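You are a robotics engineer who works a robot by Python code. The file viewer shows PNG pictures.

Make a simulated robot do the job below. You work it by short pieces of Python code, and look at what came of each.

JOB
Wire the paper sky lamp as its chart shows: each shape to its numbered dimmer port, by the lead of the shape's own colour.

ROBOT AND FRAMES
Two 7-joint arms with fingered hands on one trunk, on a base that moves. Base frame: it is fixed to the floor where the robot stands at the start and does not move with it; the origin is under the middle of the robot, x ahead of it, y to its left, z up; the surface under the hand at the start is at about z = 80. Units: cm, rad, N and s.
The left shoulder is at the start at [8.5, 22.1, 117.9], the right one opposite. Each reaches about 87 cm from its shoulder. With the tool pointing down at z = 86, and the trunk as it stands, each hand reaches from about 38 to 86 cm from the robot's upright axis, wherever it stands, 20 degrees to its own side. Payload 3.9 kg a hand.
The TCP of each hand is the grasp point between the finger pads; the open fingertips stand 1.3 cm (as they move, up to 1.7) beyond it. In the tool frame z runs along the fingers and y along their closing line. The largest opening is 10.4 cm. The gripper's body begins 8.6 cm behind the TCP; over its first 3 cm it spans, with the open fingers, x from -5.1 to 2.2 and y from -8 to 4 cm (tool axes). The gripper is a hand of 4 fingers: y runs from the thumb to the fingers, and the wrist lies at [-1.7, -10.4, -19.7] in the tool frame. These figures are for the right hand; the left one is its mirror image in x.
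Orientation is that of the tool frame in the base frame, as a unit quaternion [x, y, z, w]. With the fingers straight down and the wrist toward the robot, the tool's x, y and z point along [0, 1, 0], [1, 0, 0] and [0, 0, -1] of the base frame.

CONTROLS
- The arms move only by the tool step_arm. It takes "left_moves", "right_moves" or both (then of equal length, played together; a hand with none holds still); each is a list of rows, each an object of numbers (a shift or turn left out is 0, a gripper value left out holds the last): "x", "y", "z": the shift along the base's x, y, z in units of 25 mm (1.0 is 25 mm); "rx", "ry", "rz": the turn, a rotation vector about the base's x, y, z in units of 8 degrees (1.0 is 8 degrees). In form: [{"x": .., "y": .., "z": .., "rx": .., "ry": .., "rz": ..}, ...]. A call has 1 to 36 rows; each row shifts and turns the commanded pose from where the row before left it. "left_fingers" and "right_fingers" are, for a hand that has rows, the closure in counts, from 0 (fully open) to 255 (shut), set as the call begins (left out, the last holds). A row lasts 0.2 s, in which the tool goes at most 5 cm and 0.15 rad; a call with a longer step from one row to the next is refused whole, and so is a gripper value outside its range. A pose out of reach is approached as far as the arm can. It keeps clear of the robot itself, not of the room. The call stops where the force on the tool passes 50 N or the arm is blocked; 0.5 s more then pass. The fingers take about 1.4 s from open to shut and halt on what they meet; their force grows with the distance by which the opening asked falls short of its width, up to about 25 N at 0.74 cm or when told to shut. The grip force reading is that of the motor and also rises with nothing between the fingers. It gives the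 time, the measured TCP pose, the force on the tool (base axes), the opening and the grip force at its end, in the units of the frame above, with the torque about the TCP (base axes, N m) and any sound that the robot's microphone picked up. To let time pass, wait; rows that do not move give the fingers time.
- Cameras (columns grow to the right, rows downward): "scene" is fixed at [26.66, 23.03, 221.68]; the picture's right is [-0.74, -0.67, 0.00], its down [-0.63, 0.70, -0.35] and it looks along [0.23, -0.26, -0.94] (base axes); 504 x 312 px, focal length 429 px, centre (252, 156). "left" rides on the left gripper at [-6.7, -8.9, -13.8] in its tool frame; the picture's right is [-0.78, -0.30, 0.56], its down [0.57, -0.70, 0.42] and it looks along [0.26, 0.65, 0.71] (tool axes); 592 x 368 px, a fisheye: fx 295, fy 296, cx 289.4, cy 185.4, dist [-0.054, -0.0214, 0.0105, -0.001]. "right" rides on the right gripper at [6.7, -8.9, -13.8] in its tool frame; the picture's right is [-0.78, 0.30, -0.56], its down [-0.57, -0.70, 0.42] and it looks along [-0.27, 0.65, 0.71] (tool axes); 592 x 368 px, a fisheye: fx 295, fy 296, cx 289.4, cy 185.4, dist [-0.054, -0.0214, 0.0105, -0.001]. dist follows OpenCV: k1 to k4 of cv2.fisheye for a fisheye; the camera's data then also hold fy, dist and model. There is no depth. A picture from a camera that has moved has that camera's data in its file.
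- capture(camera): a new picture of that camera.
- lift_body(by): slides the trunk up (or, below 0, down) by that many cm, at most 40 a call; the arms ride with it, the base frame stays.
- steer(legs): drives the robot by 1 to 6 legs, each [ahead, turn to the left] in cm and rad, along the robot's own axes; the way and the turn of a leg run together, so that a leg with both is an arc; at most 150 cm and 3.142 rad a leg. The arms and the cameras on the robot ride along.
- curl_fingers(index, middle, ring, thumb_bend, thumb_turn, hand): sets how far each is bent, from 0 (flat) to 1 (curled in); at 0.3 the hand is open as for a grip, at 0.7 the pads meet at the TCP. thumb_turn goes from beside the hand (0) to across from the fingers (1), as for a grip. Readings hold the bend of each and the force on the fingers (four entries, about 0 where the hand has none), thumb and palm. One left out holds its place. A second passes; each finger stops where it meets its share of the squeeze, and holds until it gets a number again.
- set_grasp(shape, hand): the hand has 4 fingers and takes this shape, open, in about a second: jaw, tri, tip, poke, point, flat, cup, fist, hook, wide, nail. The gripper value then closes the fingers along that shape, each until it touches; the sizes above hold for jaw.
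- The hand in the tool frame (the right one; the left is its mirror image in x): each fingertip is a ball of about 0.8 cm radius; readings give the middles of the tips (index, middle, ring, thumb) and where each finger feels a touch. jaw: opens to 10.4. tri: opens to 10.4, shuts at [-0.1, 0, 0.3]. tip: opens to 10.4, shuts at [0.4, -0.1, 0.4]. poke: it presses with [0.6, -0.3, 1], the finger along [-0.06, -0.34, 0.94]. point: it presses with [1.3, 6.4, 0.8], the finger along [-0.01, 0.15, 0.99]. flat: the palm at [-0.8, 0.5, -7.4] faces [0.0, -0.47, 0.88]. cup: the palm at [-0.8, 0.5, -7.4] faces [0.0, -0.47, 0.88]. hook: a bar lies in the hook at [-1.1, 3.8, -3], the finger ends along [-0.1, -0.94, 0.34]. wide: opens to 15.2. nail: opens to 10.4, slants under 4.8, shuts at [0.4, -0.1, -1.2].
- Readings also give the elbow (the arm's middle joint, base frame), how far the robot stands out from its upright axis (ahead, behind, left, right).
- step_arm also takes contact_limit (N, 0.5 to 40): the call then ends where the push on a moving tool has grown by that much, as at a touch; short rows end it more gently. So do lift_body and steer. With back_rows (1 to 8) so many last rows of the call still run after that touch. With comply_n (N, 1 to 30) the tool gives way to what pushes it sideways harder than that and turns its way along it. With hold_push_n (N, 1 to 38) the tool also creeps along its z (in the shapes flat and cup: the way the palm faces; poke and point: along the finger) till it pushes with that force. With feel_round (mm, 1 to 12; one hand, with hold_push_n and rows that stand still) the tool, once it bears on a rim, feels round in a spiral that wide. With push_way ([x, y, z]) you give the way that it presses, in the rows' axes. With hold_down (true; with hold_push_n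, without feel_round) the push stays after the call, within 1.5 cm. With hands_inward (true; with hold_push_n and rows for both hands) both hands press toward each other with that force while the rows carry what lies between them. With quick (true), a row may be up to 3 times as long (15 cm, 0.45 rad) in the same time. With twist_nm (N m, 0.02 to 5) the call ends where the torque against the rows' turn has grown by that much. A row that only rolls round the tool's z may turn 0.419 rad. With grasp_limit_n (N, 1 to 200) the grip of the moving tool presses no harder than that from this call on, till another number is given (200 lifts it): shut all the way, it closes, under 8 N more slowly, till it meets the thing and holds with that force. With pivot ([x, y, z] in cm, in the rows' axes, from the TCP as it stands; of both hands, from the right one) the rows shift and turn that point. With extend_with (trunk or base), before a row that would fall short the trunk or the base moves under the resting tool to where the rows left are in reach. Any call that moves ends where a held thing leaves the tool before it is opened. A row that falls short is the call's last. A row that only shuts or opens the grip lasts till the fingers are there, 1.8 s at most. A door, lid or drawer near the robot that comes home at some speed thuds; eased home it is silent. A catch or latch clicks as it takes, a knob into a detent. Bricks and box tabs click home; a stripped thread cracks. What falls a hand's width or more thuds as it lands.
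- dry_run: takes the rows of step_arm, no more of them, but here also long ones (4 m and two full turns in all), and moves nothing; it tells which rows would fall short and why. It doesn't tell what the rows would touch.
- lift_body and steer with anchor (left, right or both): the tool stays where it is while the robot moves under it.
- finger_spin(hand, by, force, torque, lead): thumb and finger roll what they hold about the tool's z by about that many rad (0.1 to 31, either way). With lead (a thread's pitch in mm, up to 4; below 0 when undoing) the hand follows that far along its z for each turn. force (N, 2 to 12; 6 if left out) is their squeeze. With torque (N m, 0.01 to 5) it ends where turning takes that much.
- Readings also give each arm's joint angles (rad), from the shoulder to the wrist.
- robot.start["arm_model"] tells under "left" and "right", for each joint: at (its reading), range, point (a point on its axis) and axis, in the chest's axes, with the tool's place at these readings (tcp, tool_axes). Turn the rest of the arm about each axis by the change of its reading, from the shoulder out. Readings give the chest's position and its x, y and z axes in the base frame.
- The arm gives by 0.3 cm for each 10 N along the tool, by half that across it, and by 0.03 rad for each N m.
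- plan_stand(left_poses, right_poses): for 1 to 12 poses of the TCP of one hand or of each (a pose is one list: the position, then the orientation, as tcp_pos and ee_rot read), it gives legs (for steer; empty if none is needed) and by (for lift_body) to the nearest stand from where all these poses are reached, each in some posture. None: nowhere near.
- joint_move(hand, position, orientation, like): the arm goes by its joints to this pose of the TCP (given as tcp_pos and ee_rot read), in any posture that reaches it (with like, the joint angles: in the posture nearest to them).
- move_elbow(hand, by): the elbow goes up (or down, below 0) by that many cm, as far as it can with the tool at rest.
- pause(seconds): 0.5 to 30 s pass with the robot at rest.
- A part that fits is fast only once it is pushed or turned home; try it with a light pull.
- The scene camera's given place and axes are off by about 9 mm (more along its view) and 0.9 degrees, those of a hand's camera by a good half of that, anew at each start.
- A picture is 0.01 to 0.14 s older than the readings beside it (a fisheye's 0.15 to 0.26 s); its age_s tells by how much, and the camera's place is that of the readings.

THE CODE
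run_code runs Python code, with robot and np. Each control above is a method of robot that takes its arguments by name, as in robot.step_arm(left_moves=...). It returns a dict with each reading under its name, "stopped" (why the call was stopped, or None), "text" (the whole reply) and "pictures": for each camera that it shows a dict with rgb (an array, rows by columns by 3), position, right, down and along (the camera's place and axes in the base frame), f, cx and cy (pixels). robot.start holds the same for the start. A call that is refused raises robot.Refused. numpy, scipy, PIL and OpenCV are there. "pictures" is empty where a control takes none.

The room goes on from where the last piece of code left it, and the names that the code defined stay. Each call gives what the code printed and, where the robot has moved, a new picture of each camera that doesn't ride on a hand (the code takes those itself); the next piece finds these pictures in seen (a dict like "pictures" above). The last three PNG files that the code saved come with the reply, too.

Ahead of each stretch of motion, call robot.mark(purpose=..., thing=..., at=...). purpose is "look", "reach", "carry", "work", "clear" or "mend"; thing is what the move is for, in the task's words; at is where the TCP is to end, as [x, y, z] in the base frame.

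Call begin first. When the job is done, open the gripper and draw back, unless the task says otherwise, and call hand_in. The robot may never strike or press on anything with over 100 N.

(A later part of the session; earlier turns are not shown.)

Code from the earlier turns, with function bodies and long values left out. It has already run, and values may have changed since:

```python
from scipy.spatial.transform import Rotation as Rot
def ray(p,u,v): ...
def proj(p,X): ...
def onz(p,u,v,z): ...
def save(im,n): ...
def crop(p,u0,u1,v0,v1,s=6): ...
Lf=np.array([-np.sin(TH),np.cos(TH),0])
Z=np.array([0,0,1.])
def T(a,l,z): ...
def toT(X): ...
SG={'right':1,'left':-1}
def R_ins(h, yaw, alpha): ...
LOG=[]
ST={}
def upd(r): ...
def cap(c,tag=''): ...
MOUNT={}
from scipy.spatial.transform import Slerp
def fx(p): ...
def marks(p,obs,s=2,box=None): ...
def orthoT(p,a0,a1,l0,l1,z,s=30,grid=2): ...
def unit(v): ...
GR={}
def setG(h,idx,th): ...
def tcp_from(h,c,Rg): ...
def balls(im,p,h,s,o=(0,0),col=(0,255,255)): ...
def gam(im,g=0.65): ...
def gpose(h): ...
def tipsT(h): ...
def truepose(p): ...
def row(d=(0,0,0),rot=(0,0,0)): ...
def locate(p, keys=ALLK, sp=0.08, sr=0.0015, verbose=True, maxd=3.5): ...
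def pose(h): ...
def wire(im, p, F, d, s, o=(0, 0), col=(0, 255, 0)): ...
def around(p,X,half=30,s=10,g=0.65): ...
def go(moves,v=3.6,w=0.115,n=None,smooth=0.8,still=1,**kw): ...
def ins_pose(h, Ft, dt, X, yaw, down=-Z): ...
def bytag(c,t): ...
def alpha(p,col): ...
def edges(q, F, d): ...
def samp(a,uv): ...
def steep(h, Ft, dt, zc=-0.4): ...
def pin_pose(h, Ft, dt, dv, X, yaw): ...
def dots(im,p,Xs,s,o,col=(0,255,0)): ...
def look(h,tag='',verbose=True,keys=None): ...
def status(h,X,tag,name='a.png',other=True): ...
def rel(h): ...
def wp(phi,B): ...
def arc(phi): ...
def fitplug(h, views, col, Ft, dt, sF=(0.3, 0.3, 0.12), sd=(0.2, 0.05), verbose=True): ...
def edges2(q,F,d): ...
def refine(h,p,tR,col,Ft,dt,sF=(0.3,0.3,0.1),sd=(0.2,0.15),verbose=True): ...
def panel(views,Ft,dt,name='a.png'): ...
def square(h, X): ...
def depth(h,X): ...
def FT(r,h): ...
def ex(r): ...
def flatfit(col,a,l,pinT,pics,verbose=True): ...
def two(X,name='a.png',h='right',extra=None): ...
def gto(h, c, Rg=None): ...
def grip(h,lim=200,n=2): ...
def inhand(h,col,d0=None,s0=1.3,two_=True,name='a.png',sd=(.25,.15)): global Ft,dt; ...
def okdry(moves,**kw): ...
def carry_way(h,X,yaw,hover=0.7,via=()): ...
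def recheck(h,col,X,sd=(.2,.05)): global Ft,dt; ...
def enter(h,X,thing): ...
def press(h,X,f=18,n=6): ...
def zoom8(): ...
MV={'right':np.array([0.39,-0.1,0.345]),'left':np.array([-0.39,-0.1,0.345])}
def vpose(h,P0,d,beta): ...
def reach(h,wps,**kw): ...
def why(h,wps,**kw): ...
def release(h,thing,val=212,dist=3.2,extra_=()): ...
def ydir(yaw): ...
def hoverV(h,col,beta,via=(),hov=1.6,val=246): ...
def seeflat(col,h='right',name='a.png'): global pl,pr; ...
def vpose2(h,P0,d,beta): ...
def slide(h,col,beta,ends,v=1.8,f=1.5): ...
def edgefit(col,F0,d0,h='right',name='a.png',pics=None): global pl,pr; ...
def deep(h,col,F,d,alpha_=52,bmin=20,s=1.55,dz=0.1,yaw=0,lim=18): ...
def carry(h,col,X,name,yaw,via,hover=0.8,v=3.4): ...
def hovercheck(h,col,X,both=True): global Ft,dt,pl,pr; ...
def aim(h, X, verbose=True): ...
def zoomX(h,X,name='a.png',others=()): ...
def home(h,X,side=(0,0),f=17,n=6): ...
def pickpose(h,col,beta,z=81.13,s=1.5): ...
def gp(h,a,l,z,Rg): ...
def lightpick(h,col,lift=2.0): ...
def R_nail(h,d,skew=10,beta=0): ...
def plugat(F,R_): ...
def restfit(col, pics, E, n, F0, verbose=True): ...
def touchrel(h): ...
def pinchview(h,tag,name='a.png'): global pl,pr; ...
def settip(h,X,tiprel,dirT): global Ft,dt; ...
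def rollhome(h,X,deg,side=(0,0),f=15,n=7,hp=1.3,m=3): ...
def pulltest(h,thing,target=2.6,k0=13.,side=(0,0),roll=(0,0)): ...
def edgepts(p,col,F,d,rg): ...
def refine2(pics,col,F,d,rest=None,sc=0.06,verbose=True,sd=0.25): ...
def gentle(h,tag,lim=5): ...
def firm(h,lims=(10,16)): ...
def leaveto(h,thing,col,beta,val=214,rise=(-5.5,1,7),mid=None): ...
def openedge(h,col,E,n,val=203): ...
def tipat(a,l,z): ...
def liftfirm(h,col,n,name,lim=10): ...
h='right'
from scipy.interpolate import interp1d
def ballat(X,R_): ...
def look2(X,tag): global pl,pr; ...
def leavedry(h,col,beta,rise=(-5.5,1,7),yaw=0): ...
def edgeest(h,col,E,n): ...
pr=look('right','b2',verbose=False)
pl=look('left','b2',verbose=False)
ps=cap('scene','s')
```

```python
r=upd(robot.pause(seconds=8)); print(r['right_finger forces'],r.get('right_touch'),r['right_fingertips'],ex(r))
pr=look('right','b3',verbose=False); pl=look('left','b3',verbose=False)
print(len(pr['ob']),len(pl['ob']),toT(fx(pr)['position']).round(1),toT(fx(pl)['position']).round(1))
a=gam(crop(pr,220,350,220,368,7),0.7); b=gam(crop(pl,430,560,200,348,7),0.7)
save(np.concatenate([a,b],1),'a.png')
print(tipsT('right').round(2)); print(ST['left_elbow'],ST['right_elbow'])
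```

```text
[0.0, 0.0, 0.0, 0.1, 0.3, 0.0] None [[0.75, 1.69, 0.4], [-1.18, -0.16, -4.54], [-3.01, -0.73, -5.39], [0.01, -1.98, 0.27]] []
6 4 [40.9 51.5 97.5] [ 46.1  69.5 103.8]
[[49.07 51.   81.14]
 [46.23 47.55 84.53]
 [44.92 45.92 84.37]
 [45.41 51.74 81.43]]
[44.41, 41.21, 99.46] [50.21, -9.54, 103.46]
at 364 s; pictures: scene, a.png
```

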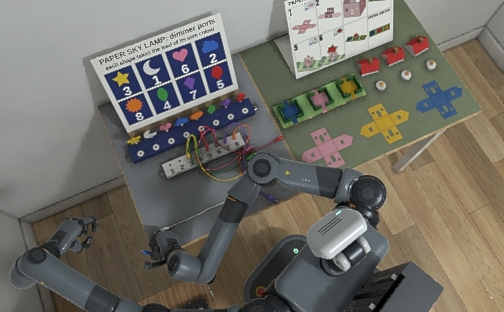

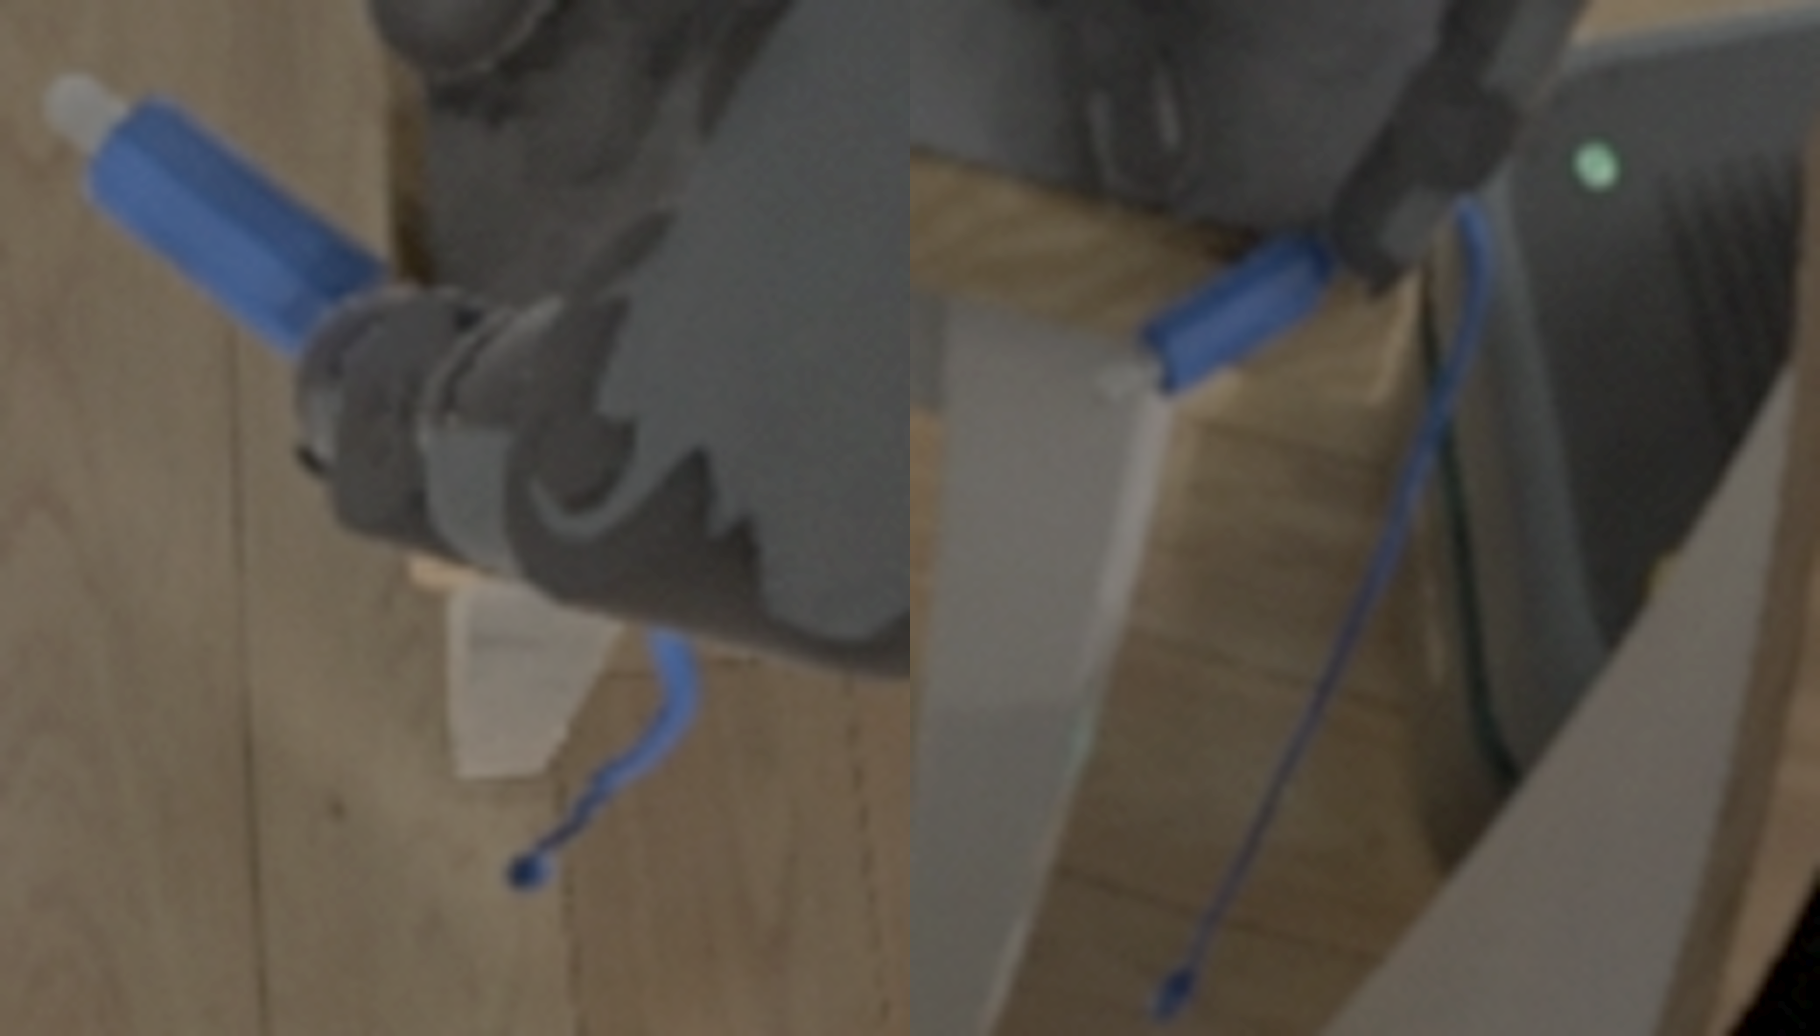

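```python
P1=np.array([(668,632),(676,655),(680,680),(678,700),(672,720),(657,742),(640,760),(605,780),(570,830),(527,872)],float)
P2=np.array([(1468,203),(1480,240),(1475,290),(1460,350),(1435,420),(1400,520),(1370,600),(1320,710),(1260,840),(1205,940),(1178,985)],float)-[910,0]
u1=(P1+.5)/7-.5+[220,220]; u2=(P2+.5)/7-.5+[430,200]
u1d=interp1d(np.arange(len(u1)),u1,axis=0,kind='quadratic')(np.linspace(0,len(u1)-1,300))
q1,q2=fx(pr),fx(pl); CB=[]
for u in u2:
    d=ray(q2,*u); ss=np.linspace(22,80,2400); X=q2['position']+ss[:,None]*d; uv=proj(q1,X)
    D=np.linalg.norm(uv[:,None]-u1d[None],axis=2).min(1); j=D.argmin(); CB.append(X[j]); print(toT(X[j]).round(2),'%.1f'%D[j])
print(SG,GR['left'],GR['right'],MV,MOUNT['left'][0])
print(ST['left_fingertips'],ST['left_gripper_width'])
for k in ST: 
    if k not in('text',): print(k,ST[k])
```

```text
[43.85 49.35 79.46] 5.7
[43.45 49.35 78.69] 0.1
[43.22 49.16 77.25] 0.0
[43.1  49.07 75.52] 0.0
[43.07 49.03 73.37] 0.0
[42.99 49.27 70.38] 0.0
[42.9  49.39 67.49] 0.1
[42.82 49.31 62.16] 0.1
[42.6  49.41 54.44] 0.0
[42.51 49.5  46.39] 0.1
[42.49 49.52 41.82] 0.3
{'right': 1, 'left': -1} (array([-0.315, -0.215,  0.3  ]), array([[ 9.17146380e-01, -3.97379441e-01,  3.05302715e-02],
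       [ 3.98550521e-01,  9.14451485e-01, -7.02564079e-02],
       [ 3.46944695e-18,  7.66032658e-02,  9.97061653e-01]])) (array([ 0.315, -0.215,  0.3  ]), array([[ 9.17146380e-01,  3.97379441e-01, -3.05302715e-02],
       [-3.98550521e-01,  9.14451485e-01, -7.02564079e-02],
       [-3.46944695e-18,  7.66032658e-02,  9.97061653e-01]])) {'right': array([ 0.39 , -0.1  ,  0.345]), 'left': array([-0.39 , -0.1  ,  0.345])} [ -6.75  -8.92 -13.83]
[[-0.86, 1.3, -1.19], [1.04, -0.33, -4.67], [3.01, -0.75, -5.36], [-0.1, -1.56, -1.3]] 1.35
stopped None
time_s 363.7
left_tcp_pos [78.03, 36.41, 90.81]
left_ee_rot [0.955, 0.229, -0.114, 0.151]
left_wrist_force [-0.7, -0.2, -0.7]
left_wrist_torque [0.02, -0.02, -0.01]
left_gripper_width 1.35
left_grip_force 0.0
left_shape nail
left_bend [0.74, 0.93, 0.95, 0.5, 1.0]
left_finger forces [0.1, 0.0, 0.1, 0.0, 0.0, 0.1]
left_fingertips [[-0.86, 1.3, -1.19], [1.04, -0.33, -4.67], [3.01, -0.75, -5.36], [-0.1, -1.56, -1.3]]
left_joint angles [0.93, 0.922, -0.124, 0.941, 1.754, -1.773, -0.862]
left_elbow [44.41, 41.21, 99.46]
right_tcp_pos [63.45, 28.09, 81.29]
right_ee_rot [0.894, 0.344, 0.227, -0.174]
right_wrist_force [0.4, -0.1, 0.8]
right_wrist_torque [0.04, 0.0, 0.0]
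right_gripper_width 2.15
right_grip_force 0.1
right_shape tip
right_bend [0.62, 0.93, 0.95, 0.61, 1.0]
right_finger forces [0.0, 0.0, 0.0, 0.1, 0.3, 0.0]
right_fingertips [[0.75, 1.69, 0.4], [-1.18, -0.16, -4.54], [-3.01, -0.73, -5.39], [0.01, -1.98, 0.27]]
right_joint angles [1.573, -0.058, -1.532, 1.456, 0.833, -1.58, 2.925]
right_elbow [50.21, -9.54, 103.46]
trunk travel left (down, up) [-50.5, 43.5]
robot x, y, heading [15.39, -0.3, -0.007]
stands out [69.8, 23.5, 57.5, 30.0]
chest position [15.05, -0.01, 105.27]
chest axes [[1.0, -0.002, -0.0002], [0.002, 1.0, -0.0002], [0.0002, 0.0002, 1.0]]
left joints allow a turn about the tool's z of [0.175, -3.316]
right joints allow a turn about the tool's z of [0.349, -2.269]
right_touch [None, None, None, [-0.36, -1.49, 0.84]]
stopped in row 8 (right hand) the force on the tool changed by as much as was asked; the commanded pose now lies on the row's line, as far along as the tool got
left_mean force [0.03, 0.03, 0.07]
right_mean force [0.03, 0.1, 0.22]
stopped in row 7 (right hand) the held thing left the tool; the commanded pose is now the measured one
stopped in row 1 (right hand) the held thing left the tool; the commanded pose is now the measured one
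stopped in row 6 (right hand) the force on the tool changed by as much as was asked; the commanded pose now lies on the row's line, as far along as the tool got
heard snap
stopped in row 5 (right hand) the force on the tool changed by as much as was asked; the commanded pose now lies on the row's line, as far along as the tool got
right hand out of reach, approached as far as the arm can row 3 (row 3: the arm would meet the robot's body; short by 0.1 cm and 0.052 rad)
stopped in row 10 (right hand) the force on the tool changed by as much as was asked; the commanded pose now lies on the row's line, as far along as the tool got
the right tool went since the first touch [-0.17, -0.15, -1.2]
stopped in row 4 (right hand) the held thing left the tool; the commanded pose is now the measured one
stopped in row 9 (right hand) the force on the tool changed by as much as was asked; the commanded pose now lies on the row's line, as far along as the tool got
at 364 s; pictures: none, as the robot has not moved
```

```python
prev=None
for r in LOG:
    if 'chest position' not in r: continue
    c=np.array(r['chest position']); 
    if prev is not None and (abs(c[2]-prev['chest position'][2])>0.25 or np.linalg.norm(np.array(r['left_tcp_pos'])-prev['left_tcp_pos'])>1):
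        print(r['time_s'],'dz chest %.2f'%(c[2]-prev['chest position'][2]),'z %.1f'%c[2],'dL',np.linalg.norm(np.array(r['left_tcp_pos'])-prev['left_tcp_pos']).round(2),'dR',np.linalg.norm(np.array(r['right_tcp_pos'])-prev['right_tcp_pos']).round(2))
    prev=r
HM=np.array([[0.75,1.5,0.4,0.8],[1.0,3.4,-1.8,1.0],[1.3,5,-4.5,1.2],[1.3,3.5,-8,1.4],[-1.1,0,-4.5,0.9],[-1.1,3.2,-4,1.2],[-1.1,3.5,-7.5,1.4],[-3,-0.7,-5.4,0.9],[-3.6,2.8,-4.8,1.2],[-3.6,3,-8,1.4],[0,-1.8,0.3,0.8],[0,-3.2,-2,1.1],[0,-4,-5,1.5],[0,-3.8,-8,1.9],[-1.4,-1,-10.5,3.8],[-1.6,-5.5,-14.5,4],[-1.7,-10.4,-19.7,5.5],[6.7,-8.9,-13.8,2.8],[4,-8,-15,2]])
def hm(h,tR): return tR[0]+(HM[:,:3]*[SG[h],1,1])@tR[1].T
def gap(tRl,tRr):
    D=np.linalg.norm(hm('left',tRl)[:,None]-hm('right',tRr)[None],axis=2)-HM[:,3][:,None]-HM[:,3][None]; i,j=np.unravel_index(D.argmin(),D.shape); return round(D.min(),1),int(i),int(j)
def boxgap(h,tR,lo,hi,frame='T'):
    P=hm(h,tR); P=np.array([toT(p) for p in P]) if frame=='T' else P
    D=np.linalg.norm(np.maximum(np.maximum(np.array(lo)-P,P-np.array(hi)),0),axis=1)-HM[:,3]; return round(D.min(),1),int(D.argmin())
TAB=((44.7,-70,70),(100,51.3,80.1)); DESK=((-40,23.6,0),(47.6,120,71))
for z in (75,72):
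  for yaw in (-35,-25,-10):
    for al in (50,60,70):
        Rg=R_ins('left',yaw,al); G=tcp_from('left',T(43.05,49.1,z),Rg); pre=(G[0]-5*Rg[:,2]*[1,1,0.5],G[1]); t,R=pose('left'); S_=Slerp([0,1],Rot.from_matrix([R,G[1]]))
        way=[(T(46,65,83),S_(0.6).as_matrix()),pre,G]
        print(z,yaw,al,'R',gap(G,pose('right')),'tab',boxgap('left',G,*TAB),'desk',boxgap('left',G,*DESK,'B'),why('left',way)[1][:150])
```

```text
5.3 dz chest -0.14 z 117.1 dL 28.77 dR 28.87
7.5 dz chest 0.27 z 117.4 dL 0.15 dR 25.16
27.9 dz chest -0.26 z 116.9 dL 0.01 dR 19.59
109.1 dz chest 0.27 z 117.5 dL 0.01 dR 0.89
126.5 dz chest -0.31 z 117.2 dL 0.18 dR 4.55
128.3 dz chest 0.74 z 117.9 dL 0.01 dR 1.32
146.4 dz chest 0.34 z 118.2 dL 0.03 dR 1.42
154.4 dz chest -11.82 z 106.4 dL 0.26 dR 0.17
183.0 dz chest 10.79 z 116.9 dL 10.91 dR 10.81
262.0 dz chest -12.17 z 104.9 dL 11.76 dR 11.76
75 -35 50 R (np.float64(1.0), 9, 12) tab (np.float64(0.1), 10) desk (np.float64(7.1), 17) every row is in reach
75 -35 60 R (np.float64(1.6), 8, 11) tab (np.float64(0.0), 10) desk (np.float64(5.8), 17) every row is in reach
75 -35 70 R (np.float64(2.5), 8, 11) tab (np.float64(-0.1), 10) desk (np.float64(5.6), 17) every row is in reach
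75 -25 50 R (np.float64(1.1), 9, 12) tab (np.float64(0.3), 10) desk (np.float64(4.9), 17) every row is in reach
75 -25 60 R (np.float64(1.8), 8, 11) tab (np.float64(0.2), 10) desk (np.float64(3.1), 17) every row is in reach
75 -25 70 R (np.float64(2.7), 8, 11) tab (np.float64(0.2), 10) desk (np.float64(2.7), 17) every row is in reach
75 -10 50 R (np.float64(1.2), 9, 12) tab (np.float64(0.7), 10) desk (np.float64(2.9), 17) every row is in reach
75 -10 60 R (np.float64(2.1), 8, 11) tab (np.float64(0.6), 10) desk (np.float64(0.2), 17) every row is in reach
75 -10 70 R (np.float64(3.0), 8, 11) tab (np.float64(0.6), 10) desk (np.float64(-1.3), 17) every row is in reach
72 -35 50 R (np.float64(2.4), 9, 11) tab (np.float64(0.1), 10) desk (np.float64(5.8), 17) every row is in reach
72 -35 60 R (np.float64(3.6), 8, 11) tab (np.float64(0.0), 10) desk (np.float64(5.3), 17) every row is in reach
72 -35 70 R (np.float64(4.4), 8, 11) tab (np.float64(-0.1), 10) desk (np.float64(4.9), 3) every row is in reach
72 -25 50 R (np.float64(2.6), 9, 11) tab (np.float64(0.3), 10) desk (np.float64(3.0), 17) every row is in reach
72 -25 60 R (np.float64(3.7), 8, 11) tab (np.float64(0.2), 10) desk (np.float64(2.4), 17) every row is in reach
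72 -25 70 R (np.float64(4.6), 8, 11) tab (np.float64(0.2), 10) desk (np.float64(2.7), 17) every row is in reach
72 -10 50 R (np.float64(2.9), 9, 11) tab (np.float64(0.7), 10) desk (np.float64(0.1), 17) every row is in reach
72 -10 60 R (np.float64(3.9), 8, 11) tab (np.float64(0.6), 10) desk (np.float64(-1.7), 17) every row is in reach
72 -10 70 R (np.float64(4.8), 8, 11) tab (np.float64(0.6), 10) desk (np.float64(-1.3), 17) every row is in reach
at 364 s; pictures: scene
```

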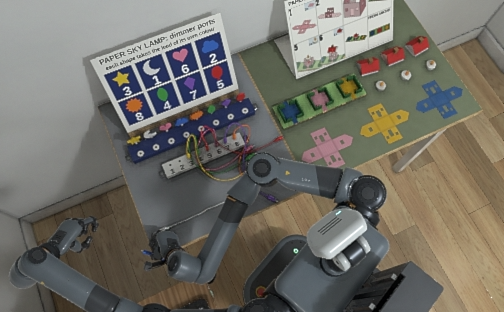

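```python
t,R=pose('right')
robot.mark(purpose='mend',thing='blue lead (hanging off the table edge): cage its plug',at=(t-0.2*Z).round(1).tolist())
r=upd(robot.step_arm(right_moves=[row(T(0,-0.08,-0.1)),row(T(0,-0.08,-0.08)),row(),row()],right_fingers=247))
print(FT(r,'right'),r['right_finger forces'],r.get('right_touch'),r['right_fingertips'],r['right_gripper_width'],ex(r))
pr=look('right','b4',verbose=False); pl=look('left','b4',verbose=False)
a=gam(crop(pr,220,350,190,338,7),0.7); b=gam(crop(pl,430,560,170,318,7),0.7)
save(np.concatenate([a,b],1),'a.png'); print(tipsT('right').round(2))
```

```text
('F', [-1.5, -0.2, 1.9], 'mean', [-1.1, 0.8, 1.8]) [0.0, 0.1, 0.0, 0.0, 2.3, 0.2] [None, None, None, [0.18, -0.59, 0.55]] [[0.75, 0.32, 0.21], [-1.15, -0.34, -5.0], [-3.06, -0.73, -5.91], [0.13, -0.99, 0.03]] 0.86 []
[[47.85 51.26 81.36]
 [46.09 47.24 84.82]
 [44.9  45.45 84.64]
 [46.39 51.18 81.39]]
at 365 s; pictures: scene, a.png
```

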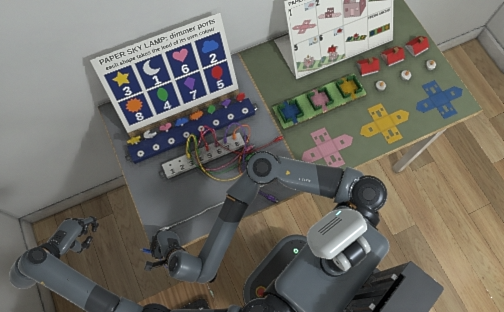

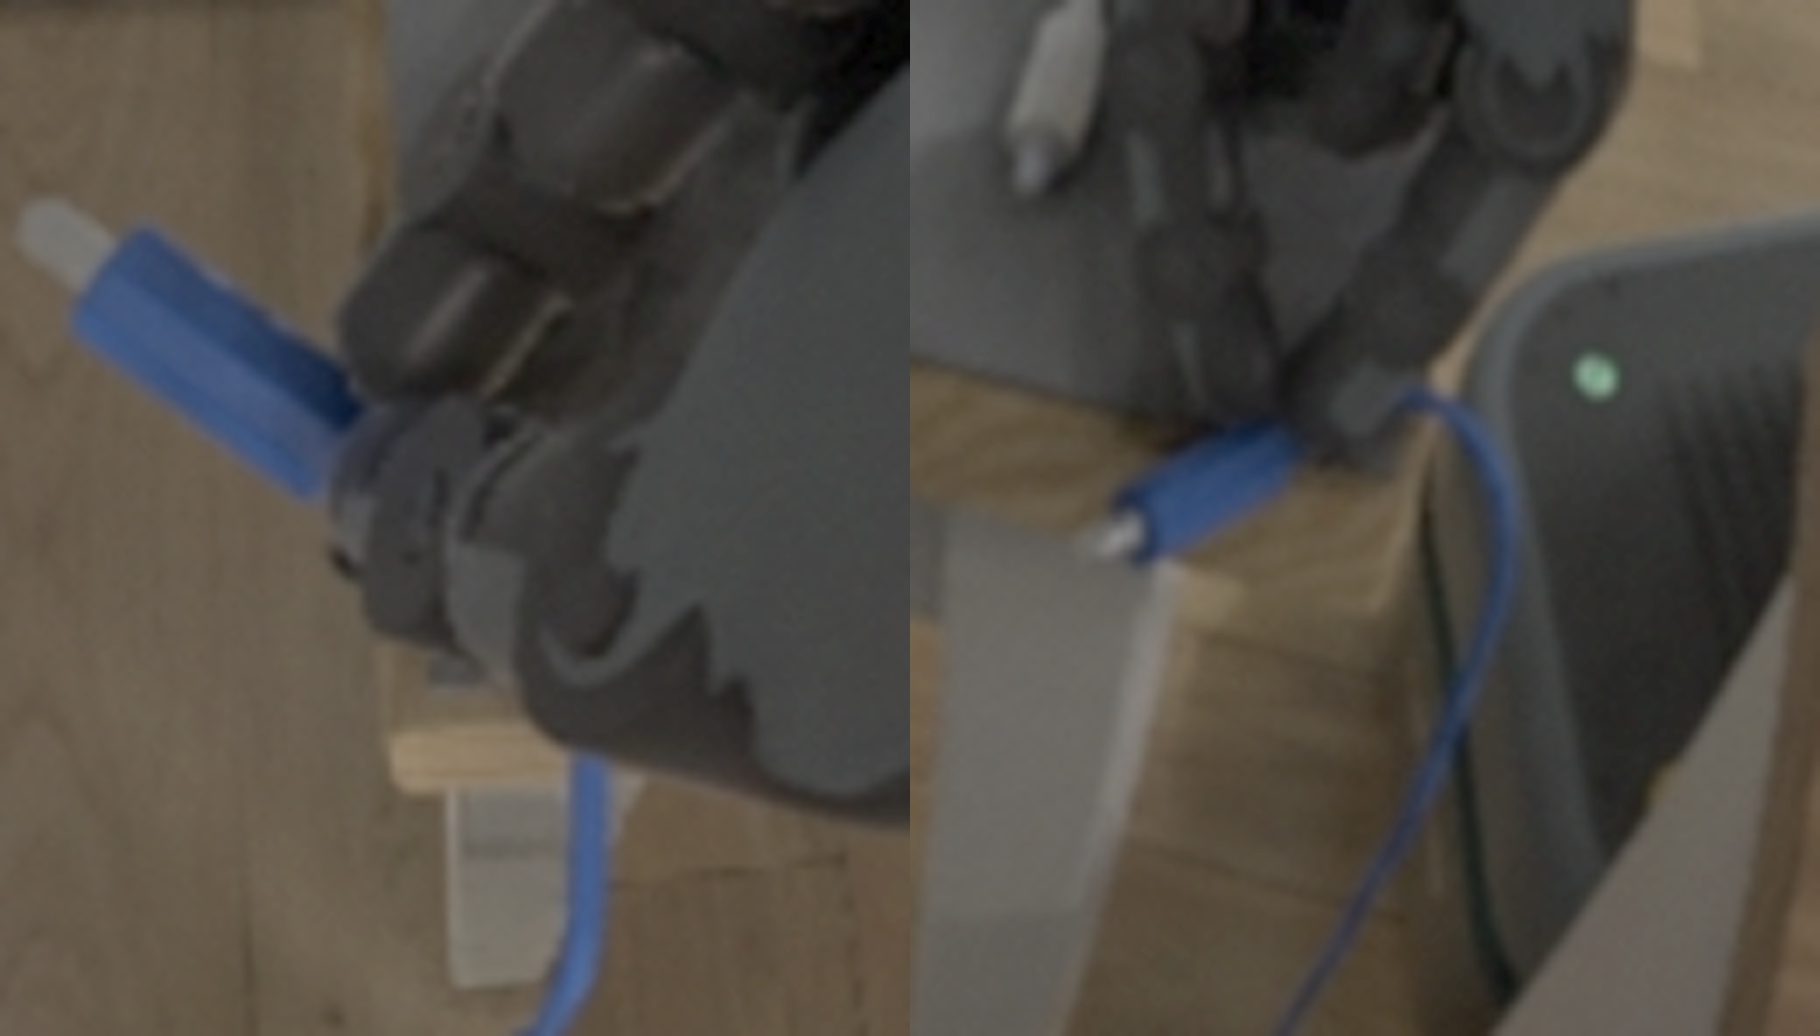

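```python
Rg=R_ins('left',-27,58); G=tcp_from('left',T(42.9,49.6,73),Rg); pre=(G[0]-4.5*Rg[:,2],G[1]); t,R=pose('left'); S_=Slerp([0,1],Rot.from_matrix([R,G[1]]))
way=[(T(48,66,84),S_(0.5).as_matrix()),(T(41,58,77.5),S_(0.92).as_matrix()),pre]
pp=[(t,R)]+way
for (p0,R0),(p1,R1) in zip(pp[:-1],pp[1:]):
    for f in (0.33,0.66,1):
        q=(p0+f*(p1-p0),Slerp([0,1],Rot.from_matrix([R0,R1]))(f).as_matrix()); print(toT(q[0]).round(1),gap(q,pose('right')),boxgap('left',q,*TAB),boxgap('left',q,*DESK,'B'))
print(why('left',way,v=2.2,w=0.08))
ps=cap('scene','s'); save(gam(crop(ps,60,300,200,312,6),0.7),'b.png')
```

```text
[54.2 64.7 88.5] (np.float64(13.8), 0, 1) (np.float64(13.8), 0) (np.float64(30.8), 17)
[51.1 65.3 86.3] (np.float64(11.7), 3, 17) (np.float64(13.1), 0) (np.float64(25.3), 17)
[48. 66. 84.] (np.float64(10.8), 2, 17) (np.float64(12.8), 0) (np.float64(19.9), 17)
[45.7 63.4 81.9] (np.float64(7.9), 1, 11) (np.float64(9.4), 1) (np.float64(15.0), 17)
[43.4 60.7 79.7] (np.float64(5.9), 1, 11) (np.float64(6.8), 1) (np.float64(10.4), 17)
[41.  58.  77.5] (np.float64(6.3), 5, 11) (np.float64(5.8), 0) (np.float64(6.2), 17)
[40.5 55.8 77. ] (np.float64(5.0), 8, 11) (np.float64(4.8), 0) (np.float64(4.9), 17)
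[40.  53.6 76.4] (np.float64(4.3), 8, 11) (np.float64(4.6), 0) (np.float64(3.5), 17)
[39.4 51.3 75.9] (np.float64(4.4), 8, 12) (np.float64(4.0), 10) (np.float64(2.2), 17)
(21, 'every row is in reach')
at 365 s; pictures: scene, b.png
```

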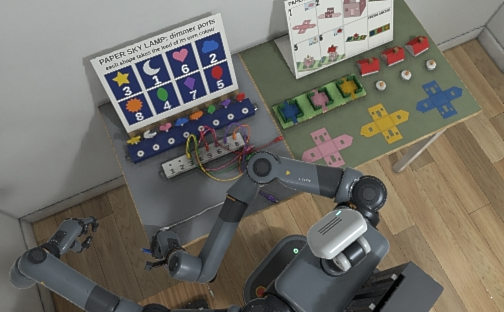

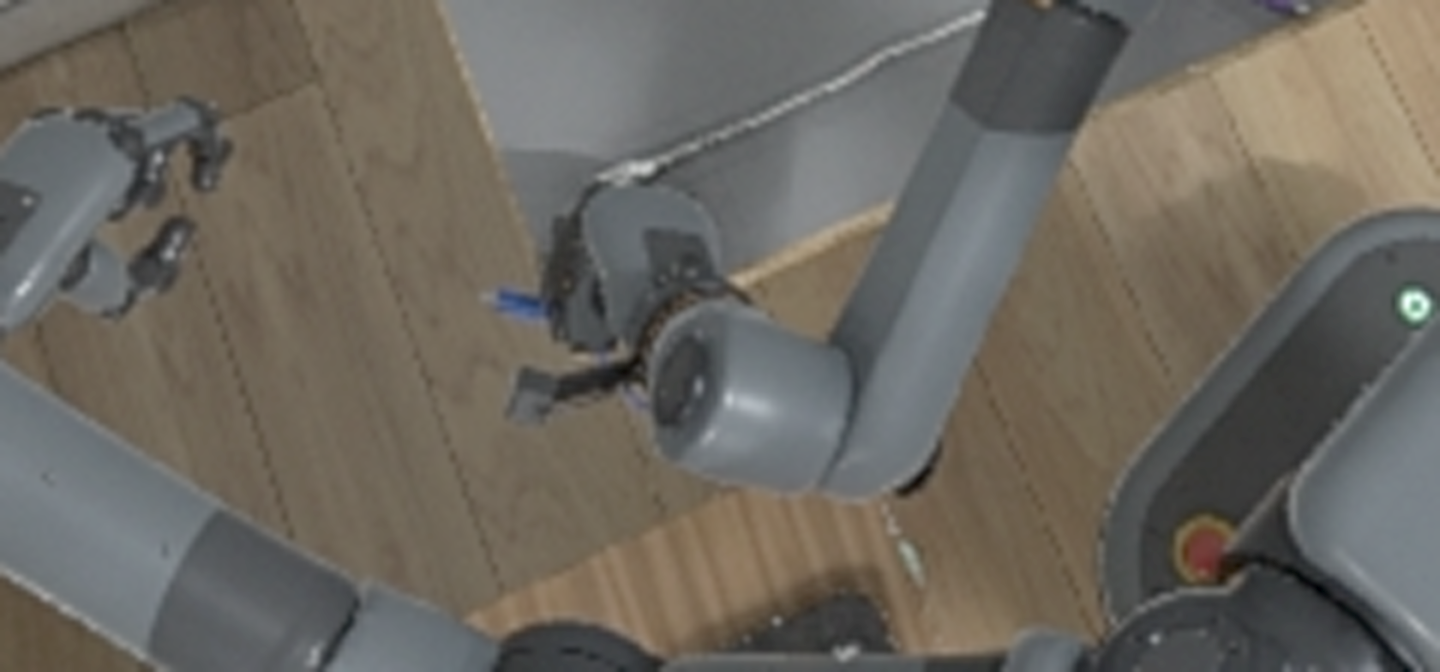

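```python
for uv in [(60+735/6,200+650/6),(60+850/6,200+595/6),(60+893/6,200+645/6),(60+880/6,200+500/6),(60+480/6,200+612/6)]:
    print(np.round(onz(fx(ps),*uv,72.),1))
Rg=R_ins('left',-33,55); G=tcp_from('left',T(42.9,49.6,73.3),Rg); pre=(G[0]-4.0*Rg[:,2],G[1]); t,R=pose('left'); S_=Slerp([0,1],Rot.from_matrix([R,G[1]]))
way=[(T(48,66,84),S_(0.5).as_matrix()),(T(41.5,58,78),S_(0.92).as_matrix()),pre]
print(hm('left',pre)[[16,17]].round(1),gap(pre,pose('right')),gap(G,pose('right')),boxgap('left',pre,*DESK,'B'),boxgap('left',G,*DESK,'B'))
if okdry({'left':way},v=2.2,w=0.08) and boxgap('left',pre,*DESK,'B')[0]>3:
    robot.mark(purpose='mend',thing='blue lead (hanging off the table edge): secure it',at=pre[0].round(1).tolist())
    r=upd(robot.set_grasp(shape='tip',hand='left'))
    r=go({'left':way},v=2.2,w=0.08,still=2,left_fingers=205)
    print(r['right_finger forces'],r['chest position'],r['left_fingertips'])
    pr=look('right','b5',verbose=False); pl=look('left','b5',verbose=False)
    save(np.concatenate([gam(crop(pr,150,450,100,368,3),0.7),gam(crop(pl,150,450,100,368,3),0.7)],1),'a.png')
```

```text
[44.7 35.3 72. ]
[42.  29.1 72. ]
[38.5 29.4 72. ]
[44.3 24.4 72. ]
[56.5 43.1 72. ]
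[[57.4 52.  84.8]
 [53.4 48.7 75.8]] (np.float64(3.5), 8, 11) (np.float64(2.2), 8, 11) (np.float64(4.7), 17) (np.float64(5.2), 17)
left rows 24 err [13.1  13.53 11.92] rot 1.116 w 1.89 ff [0.0, 0.0, 0.0, 0.1, 0.0, 0.0] F [0.7, 0.3, 0.7]
   >> ['stopped in row 7 (right hand): the held thing left the tool; the commanded pose is now the measured one']
[0.1, 0.0, 0.0, 0.1, 2.2, 0.1] [15.1, -0.03, 105.19] [[-0.66, 0.2, -0.06], [1.19, -0.29, -4.92], [2.95, -0.68, -5.62], [0.0, -0.84, -0.07]]
at 369 s; pictures: scene, a.png
```

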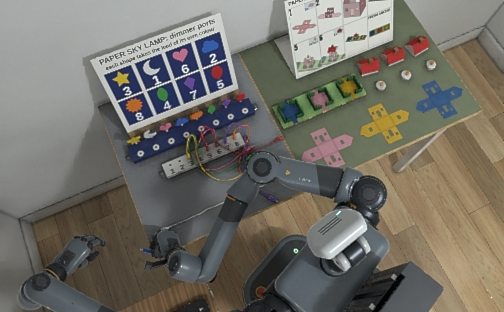

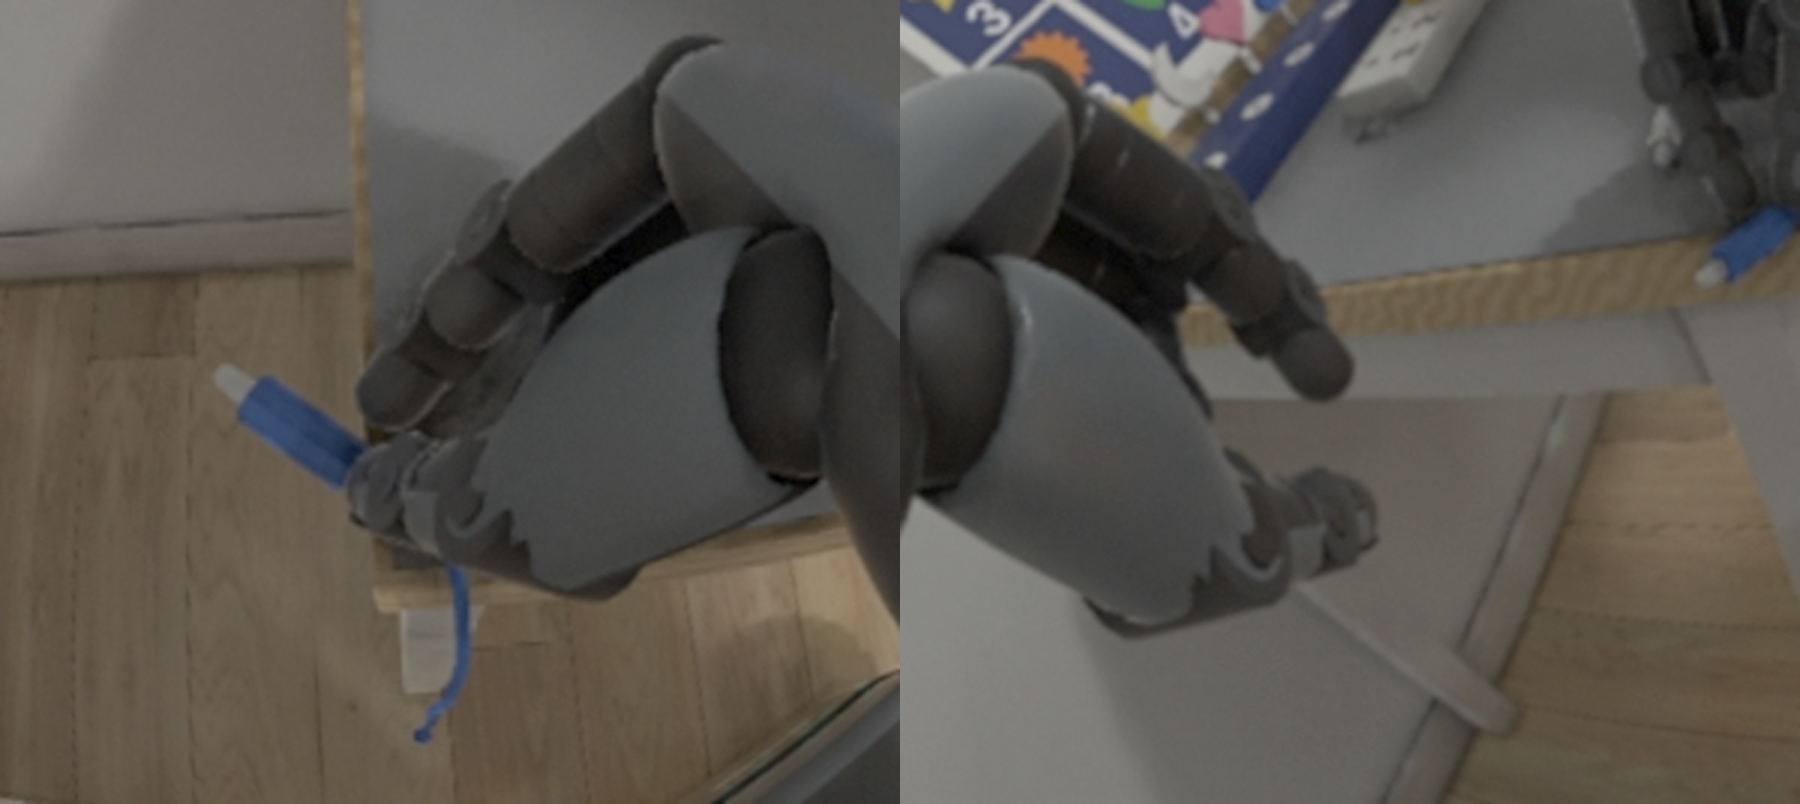

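```python
print(r['text'])
r=upd(robot.pause(seconds=0.5))
for hh in('right','left'): print(hh,r[hh+'_fingertips'],r[hh+'_gripper_width'],r[hh+'_bend'],r[hh+'_finger forces'],r.get(hh+'_touch'),r.get(hh+'_mean force'))
print(tipsT('right').round(2))
pr=look('right','b6',verbose=False); pl=look('left','b6',verbose=False)
ims=[]
for p,hh in ((pr,'right'),(pl,'left')):
    a,o,s=around(p,gpose(hh)[0],60,7,0.6); ims.append(balls(a,p,hh,s,o))
a,o,s=around(pl,gpose('right')[0],60,7,0.6); ims.append(balls(a,pl,'right',s,o))
save(np.concatenate(ims,1),'a.png')
```

```text
time_s: 368.0
left_tcp_pos: [74.46, 38.68, 88.0]
left_ee_rot: [0.973, 0.121, -0.016, 0.197]
left_wrist_force: [0.7, 0.3, 0.7]
left_wrist_torque: [-0.01, 0.02, 0.02]
left_gripper_width: 1.89
left_grip_force: 19.1
left_shape: tip
left_bend: [0.73, 0.95, 0.97, 0.63, 1.0]
left_finger forces: [0.0, 0.0, 0.0, 0.1, 0.0, 0.0]
left_fingertips: [[-0.66, 0.2, -0.06], [1.19, -0.29, -4.92], [2.95, -0.68, -5.62], [0.0, -0.84, -0.07]]
left_joint angles: [0.714, 0.951, 0.026, 1.07, 1.866, -1.792, -1.162]
left_elbow: [40.75, 43.41, 96.11]
right_tcp_pos: [63.38, 27.93, 81.31]
right_ee_rot: [0.894, 0.344, 0.227, -0.175]
right_wrist_force: [0.3, 0.2, 3.3]
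right_wrist_torque: [0.01, -0.01, 0.01]
right_gripper_width: 0.18
right_grip_force: 0.1
right_shape: tip
right_bend: [0.69, 0.93, 0.95, 0.7, 1.0]
right_finger forces: [0.1, 0.0, 0.0, 0.1, 2.2, 0.1]
right_fingertips: [[0.74, 0.75, 0.38], [-1.03, -0.39, -4.62], [-3.06, -0.7, -5.37], [0.08, -1.06, 0.29]]
right_touch: [-, -, -, [-0.04, -0.9, 0.94]]
right_joint angles: [1.627, -0.042, -1.566, 1.477, 0.888, -1.548, 2.96]
right_elbow: [50.19, -9.43, 105.06]
left joints allow a turn about the tool's z of: [0.349, -4.014]
trunk travel left (down, up): [-50.5, 43.5]
robot x, y, heading: [15.39, -0.3, -0.007]
stands out: [64.6, 23.5, 60.8, 30.0]
chest position: [15.1, -0.03, 105.19]
chest axes: [[1.0, -0.0022, -0.0001], [0.0022, 1.0, 0.0005], [0.0001, -0.0005, 1.0]]
stopped in row 7 (right hand): the held thing left the tool; the commanded pose is now the measured one
right [[0.74, 0.75, 0.38], [-1.03, -0.39, -4.62], [-3.06, -0.7, -5.37], [-0.02, -1.01, 0.35]] 0.37 [0.69, 0.93, 0.95, 0.68, 1.0] [0.1, 0.0, 0.1, 0.0, 2.1, 0.0] [None, None, None, [-0.16, -0.8, 0.93]] [0.09, 0.35, 2.23]
left [[-0.81, 1.72, 0.49], [1.06, -0.25, -4.64], [2.95, -0.72, -5.41], [-0.05, -1.95, 0.29]] 2.03 [0.63, 0.93, 0.95, 0.63, 1.0] [0.0, 0.0, 0.0, 0.0, 0.0, 0.0] None [-0.17, -0.25, -0.37]
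[[48.24 51.19 81.31]
 [46.11 47.56 84.74]
 [44.97 45.74 84.35]
 [46.33 51.25 81.22]]
at 369 s; pictures: scene
```

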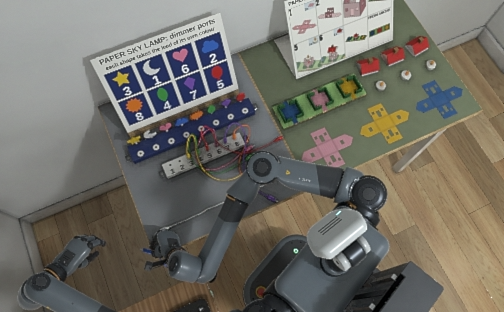

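```python
t,R=pose('left'); S_=Slerp([0,1],Rot.from_matrix([R,G[1]]))
way=[(T(47,65,83),S_(0.42).as_matrix()),(T(41.5,58,78),S_(0.9).as_matrix()),pre]
if okdry({'left':way},v=2.2,w=0.08):
    r=go({'left':way},v=2.2,w=0.08,still=2)
    print(r['right_finger forces'],r['chest position'],r['left_fingertips'])
    pr=look('right','b7',verbose=False); pl=look('left','b7',verbose=False)
    save(np.concatenate([gam(crop(pr,150,450,100,368,3),0.7),gam(crop(pl,150,450,100,368,3),0.7)],1),'a.png')
```

```text
left rows 20 err [-0.04  0.17 -0.09] rot 0.007 w 2.03 ff [0.0, 0.1, 0.1, 0.0, 0.0, 0.0] F [0.1, 0.3, -0.6]
[0.0, 0.1, 0.0, 0.0, 1.8, 0.0] [15.18, -0.05, 105.47] [[-0.81, 1.72, 0.49], [1.06, -0.25, -4.64], [2.95, -0.72, -5.41], [-0.05, -1.95, 0.29]]
at 373 s; pictures: scene, a.png
```

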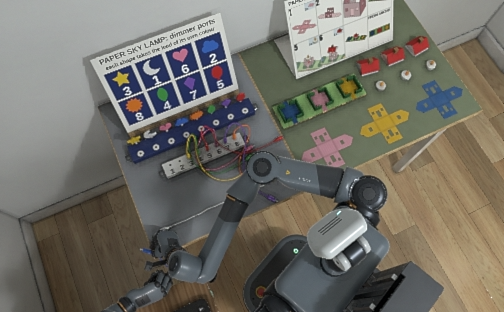

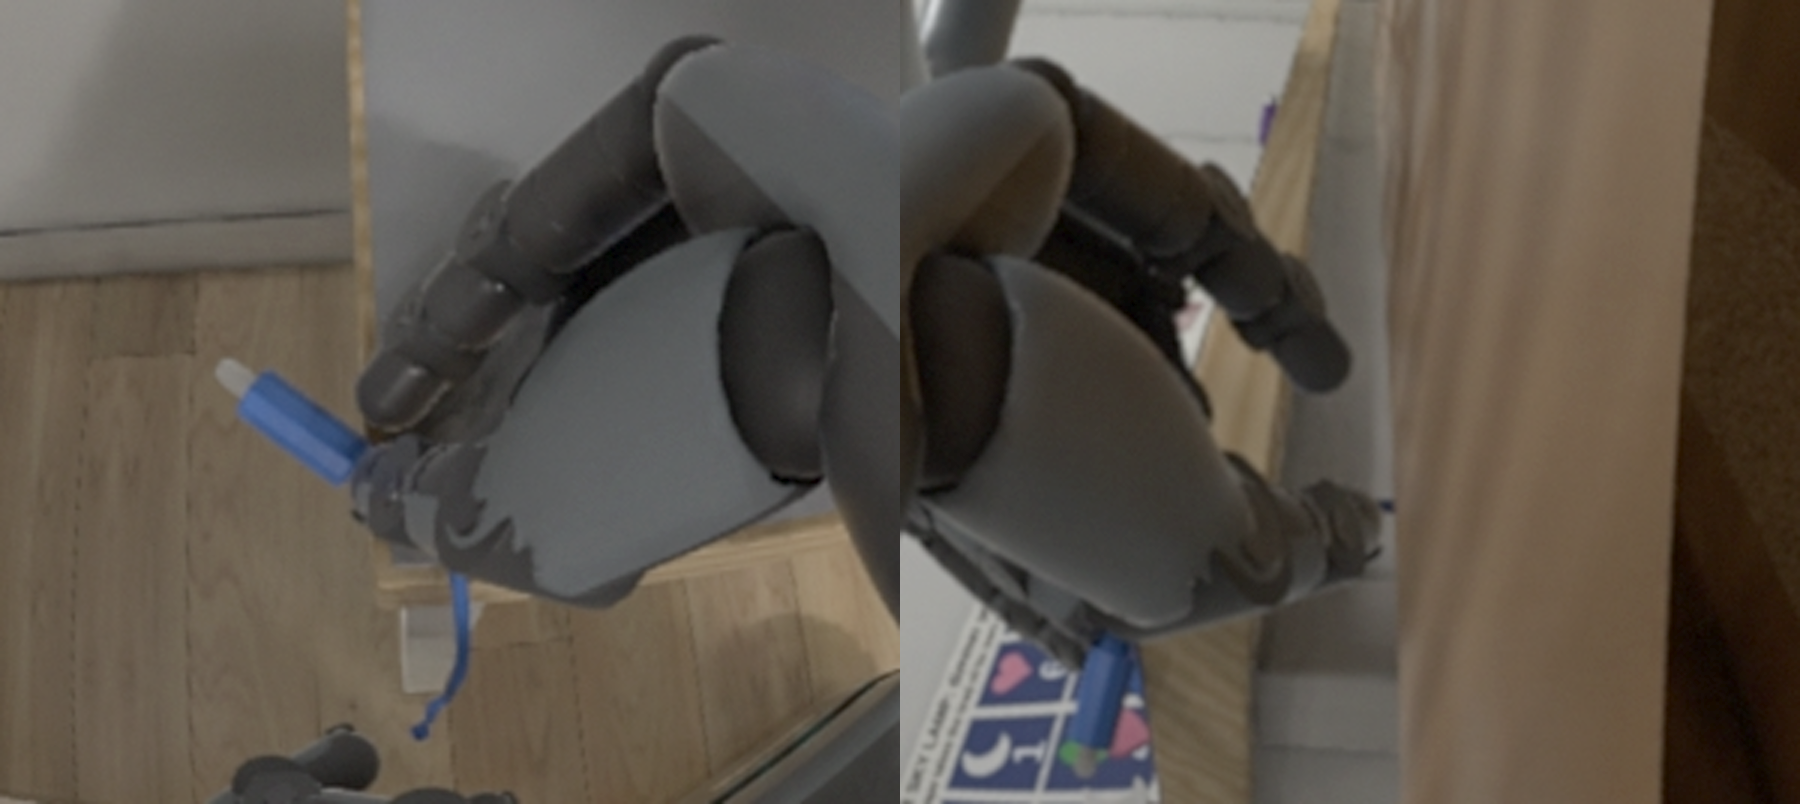

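```python
ps=cap('scene','s')
save(np.concatenate([gam(crop(pr,200,360,248,368,6),0.7),gam(crop(pl,240,400,200,320,6),0.7)],1),'a.png')
q1,q2=fx(pr),fx(pl); print(toT(q2['position']).round(2),q2['position'].round(1))
# desk edge plane from the left camera
d1=ray(q2,150+(1378-900)/3,100+5/3); d2=ray(q2,150+(1400-900)/3,100+790/3); nrm=np.cross(d1,d2)
for uv in [(60+480/6,200+612/6),(60+740/6,200+490/6)]:
    d=ray(fx(ps),*uv); s_=((q2['position']-fx(ps)['position'])@nrm)/(d@nrm); print('desk edge',(fx(ps)['position']+s_*d).round(1))
print(tipsT('left').round(2))
```

```text
[29.31 65.71 75.85] [52.8 48.8 75.9]
desk edge [55.9 42.7 75.1]
desk edge [50.  29.  74.9]
[[39.25 49.64 75.8 ]
 [37.91 54.   79.4 ]
 [38.86 54.86 81.05]
 [40.92 52.94 75.13]]
at 373 s; pictures: a.png
```

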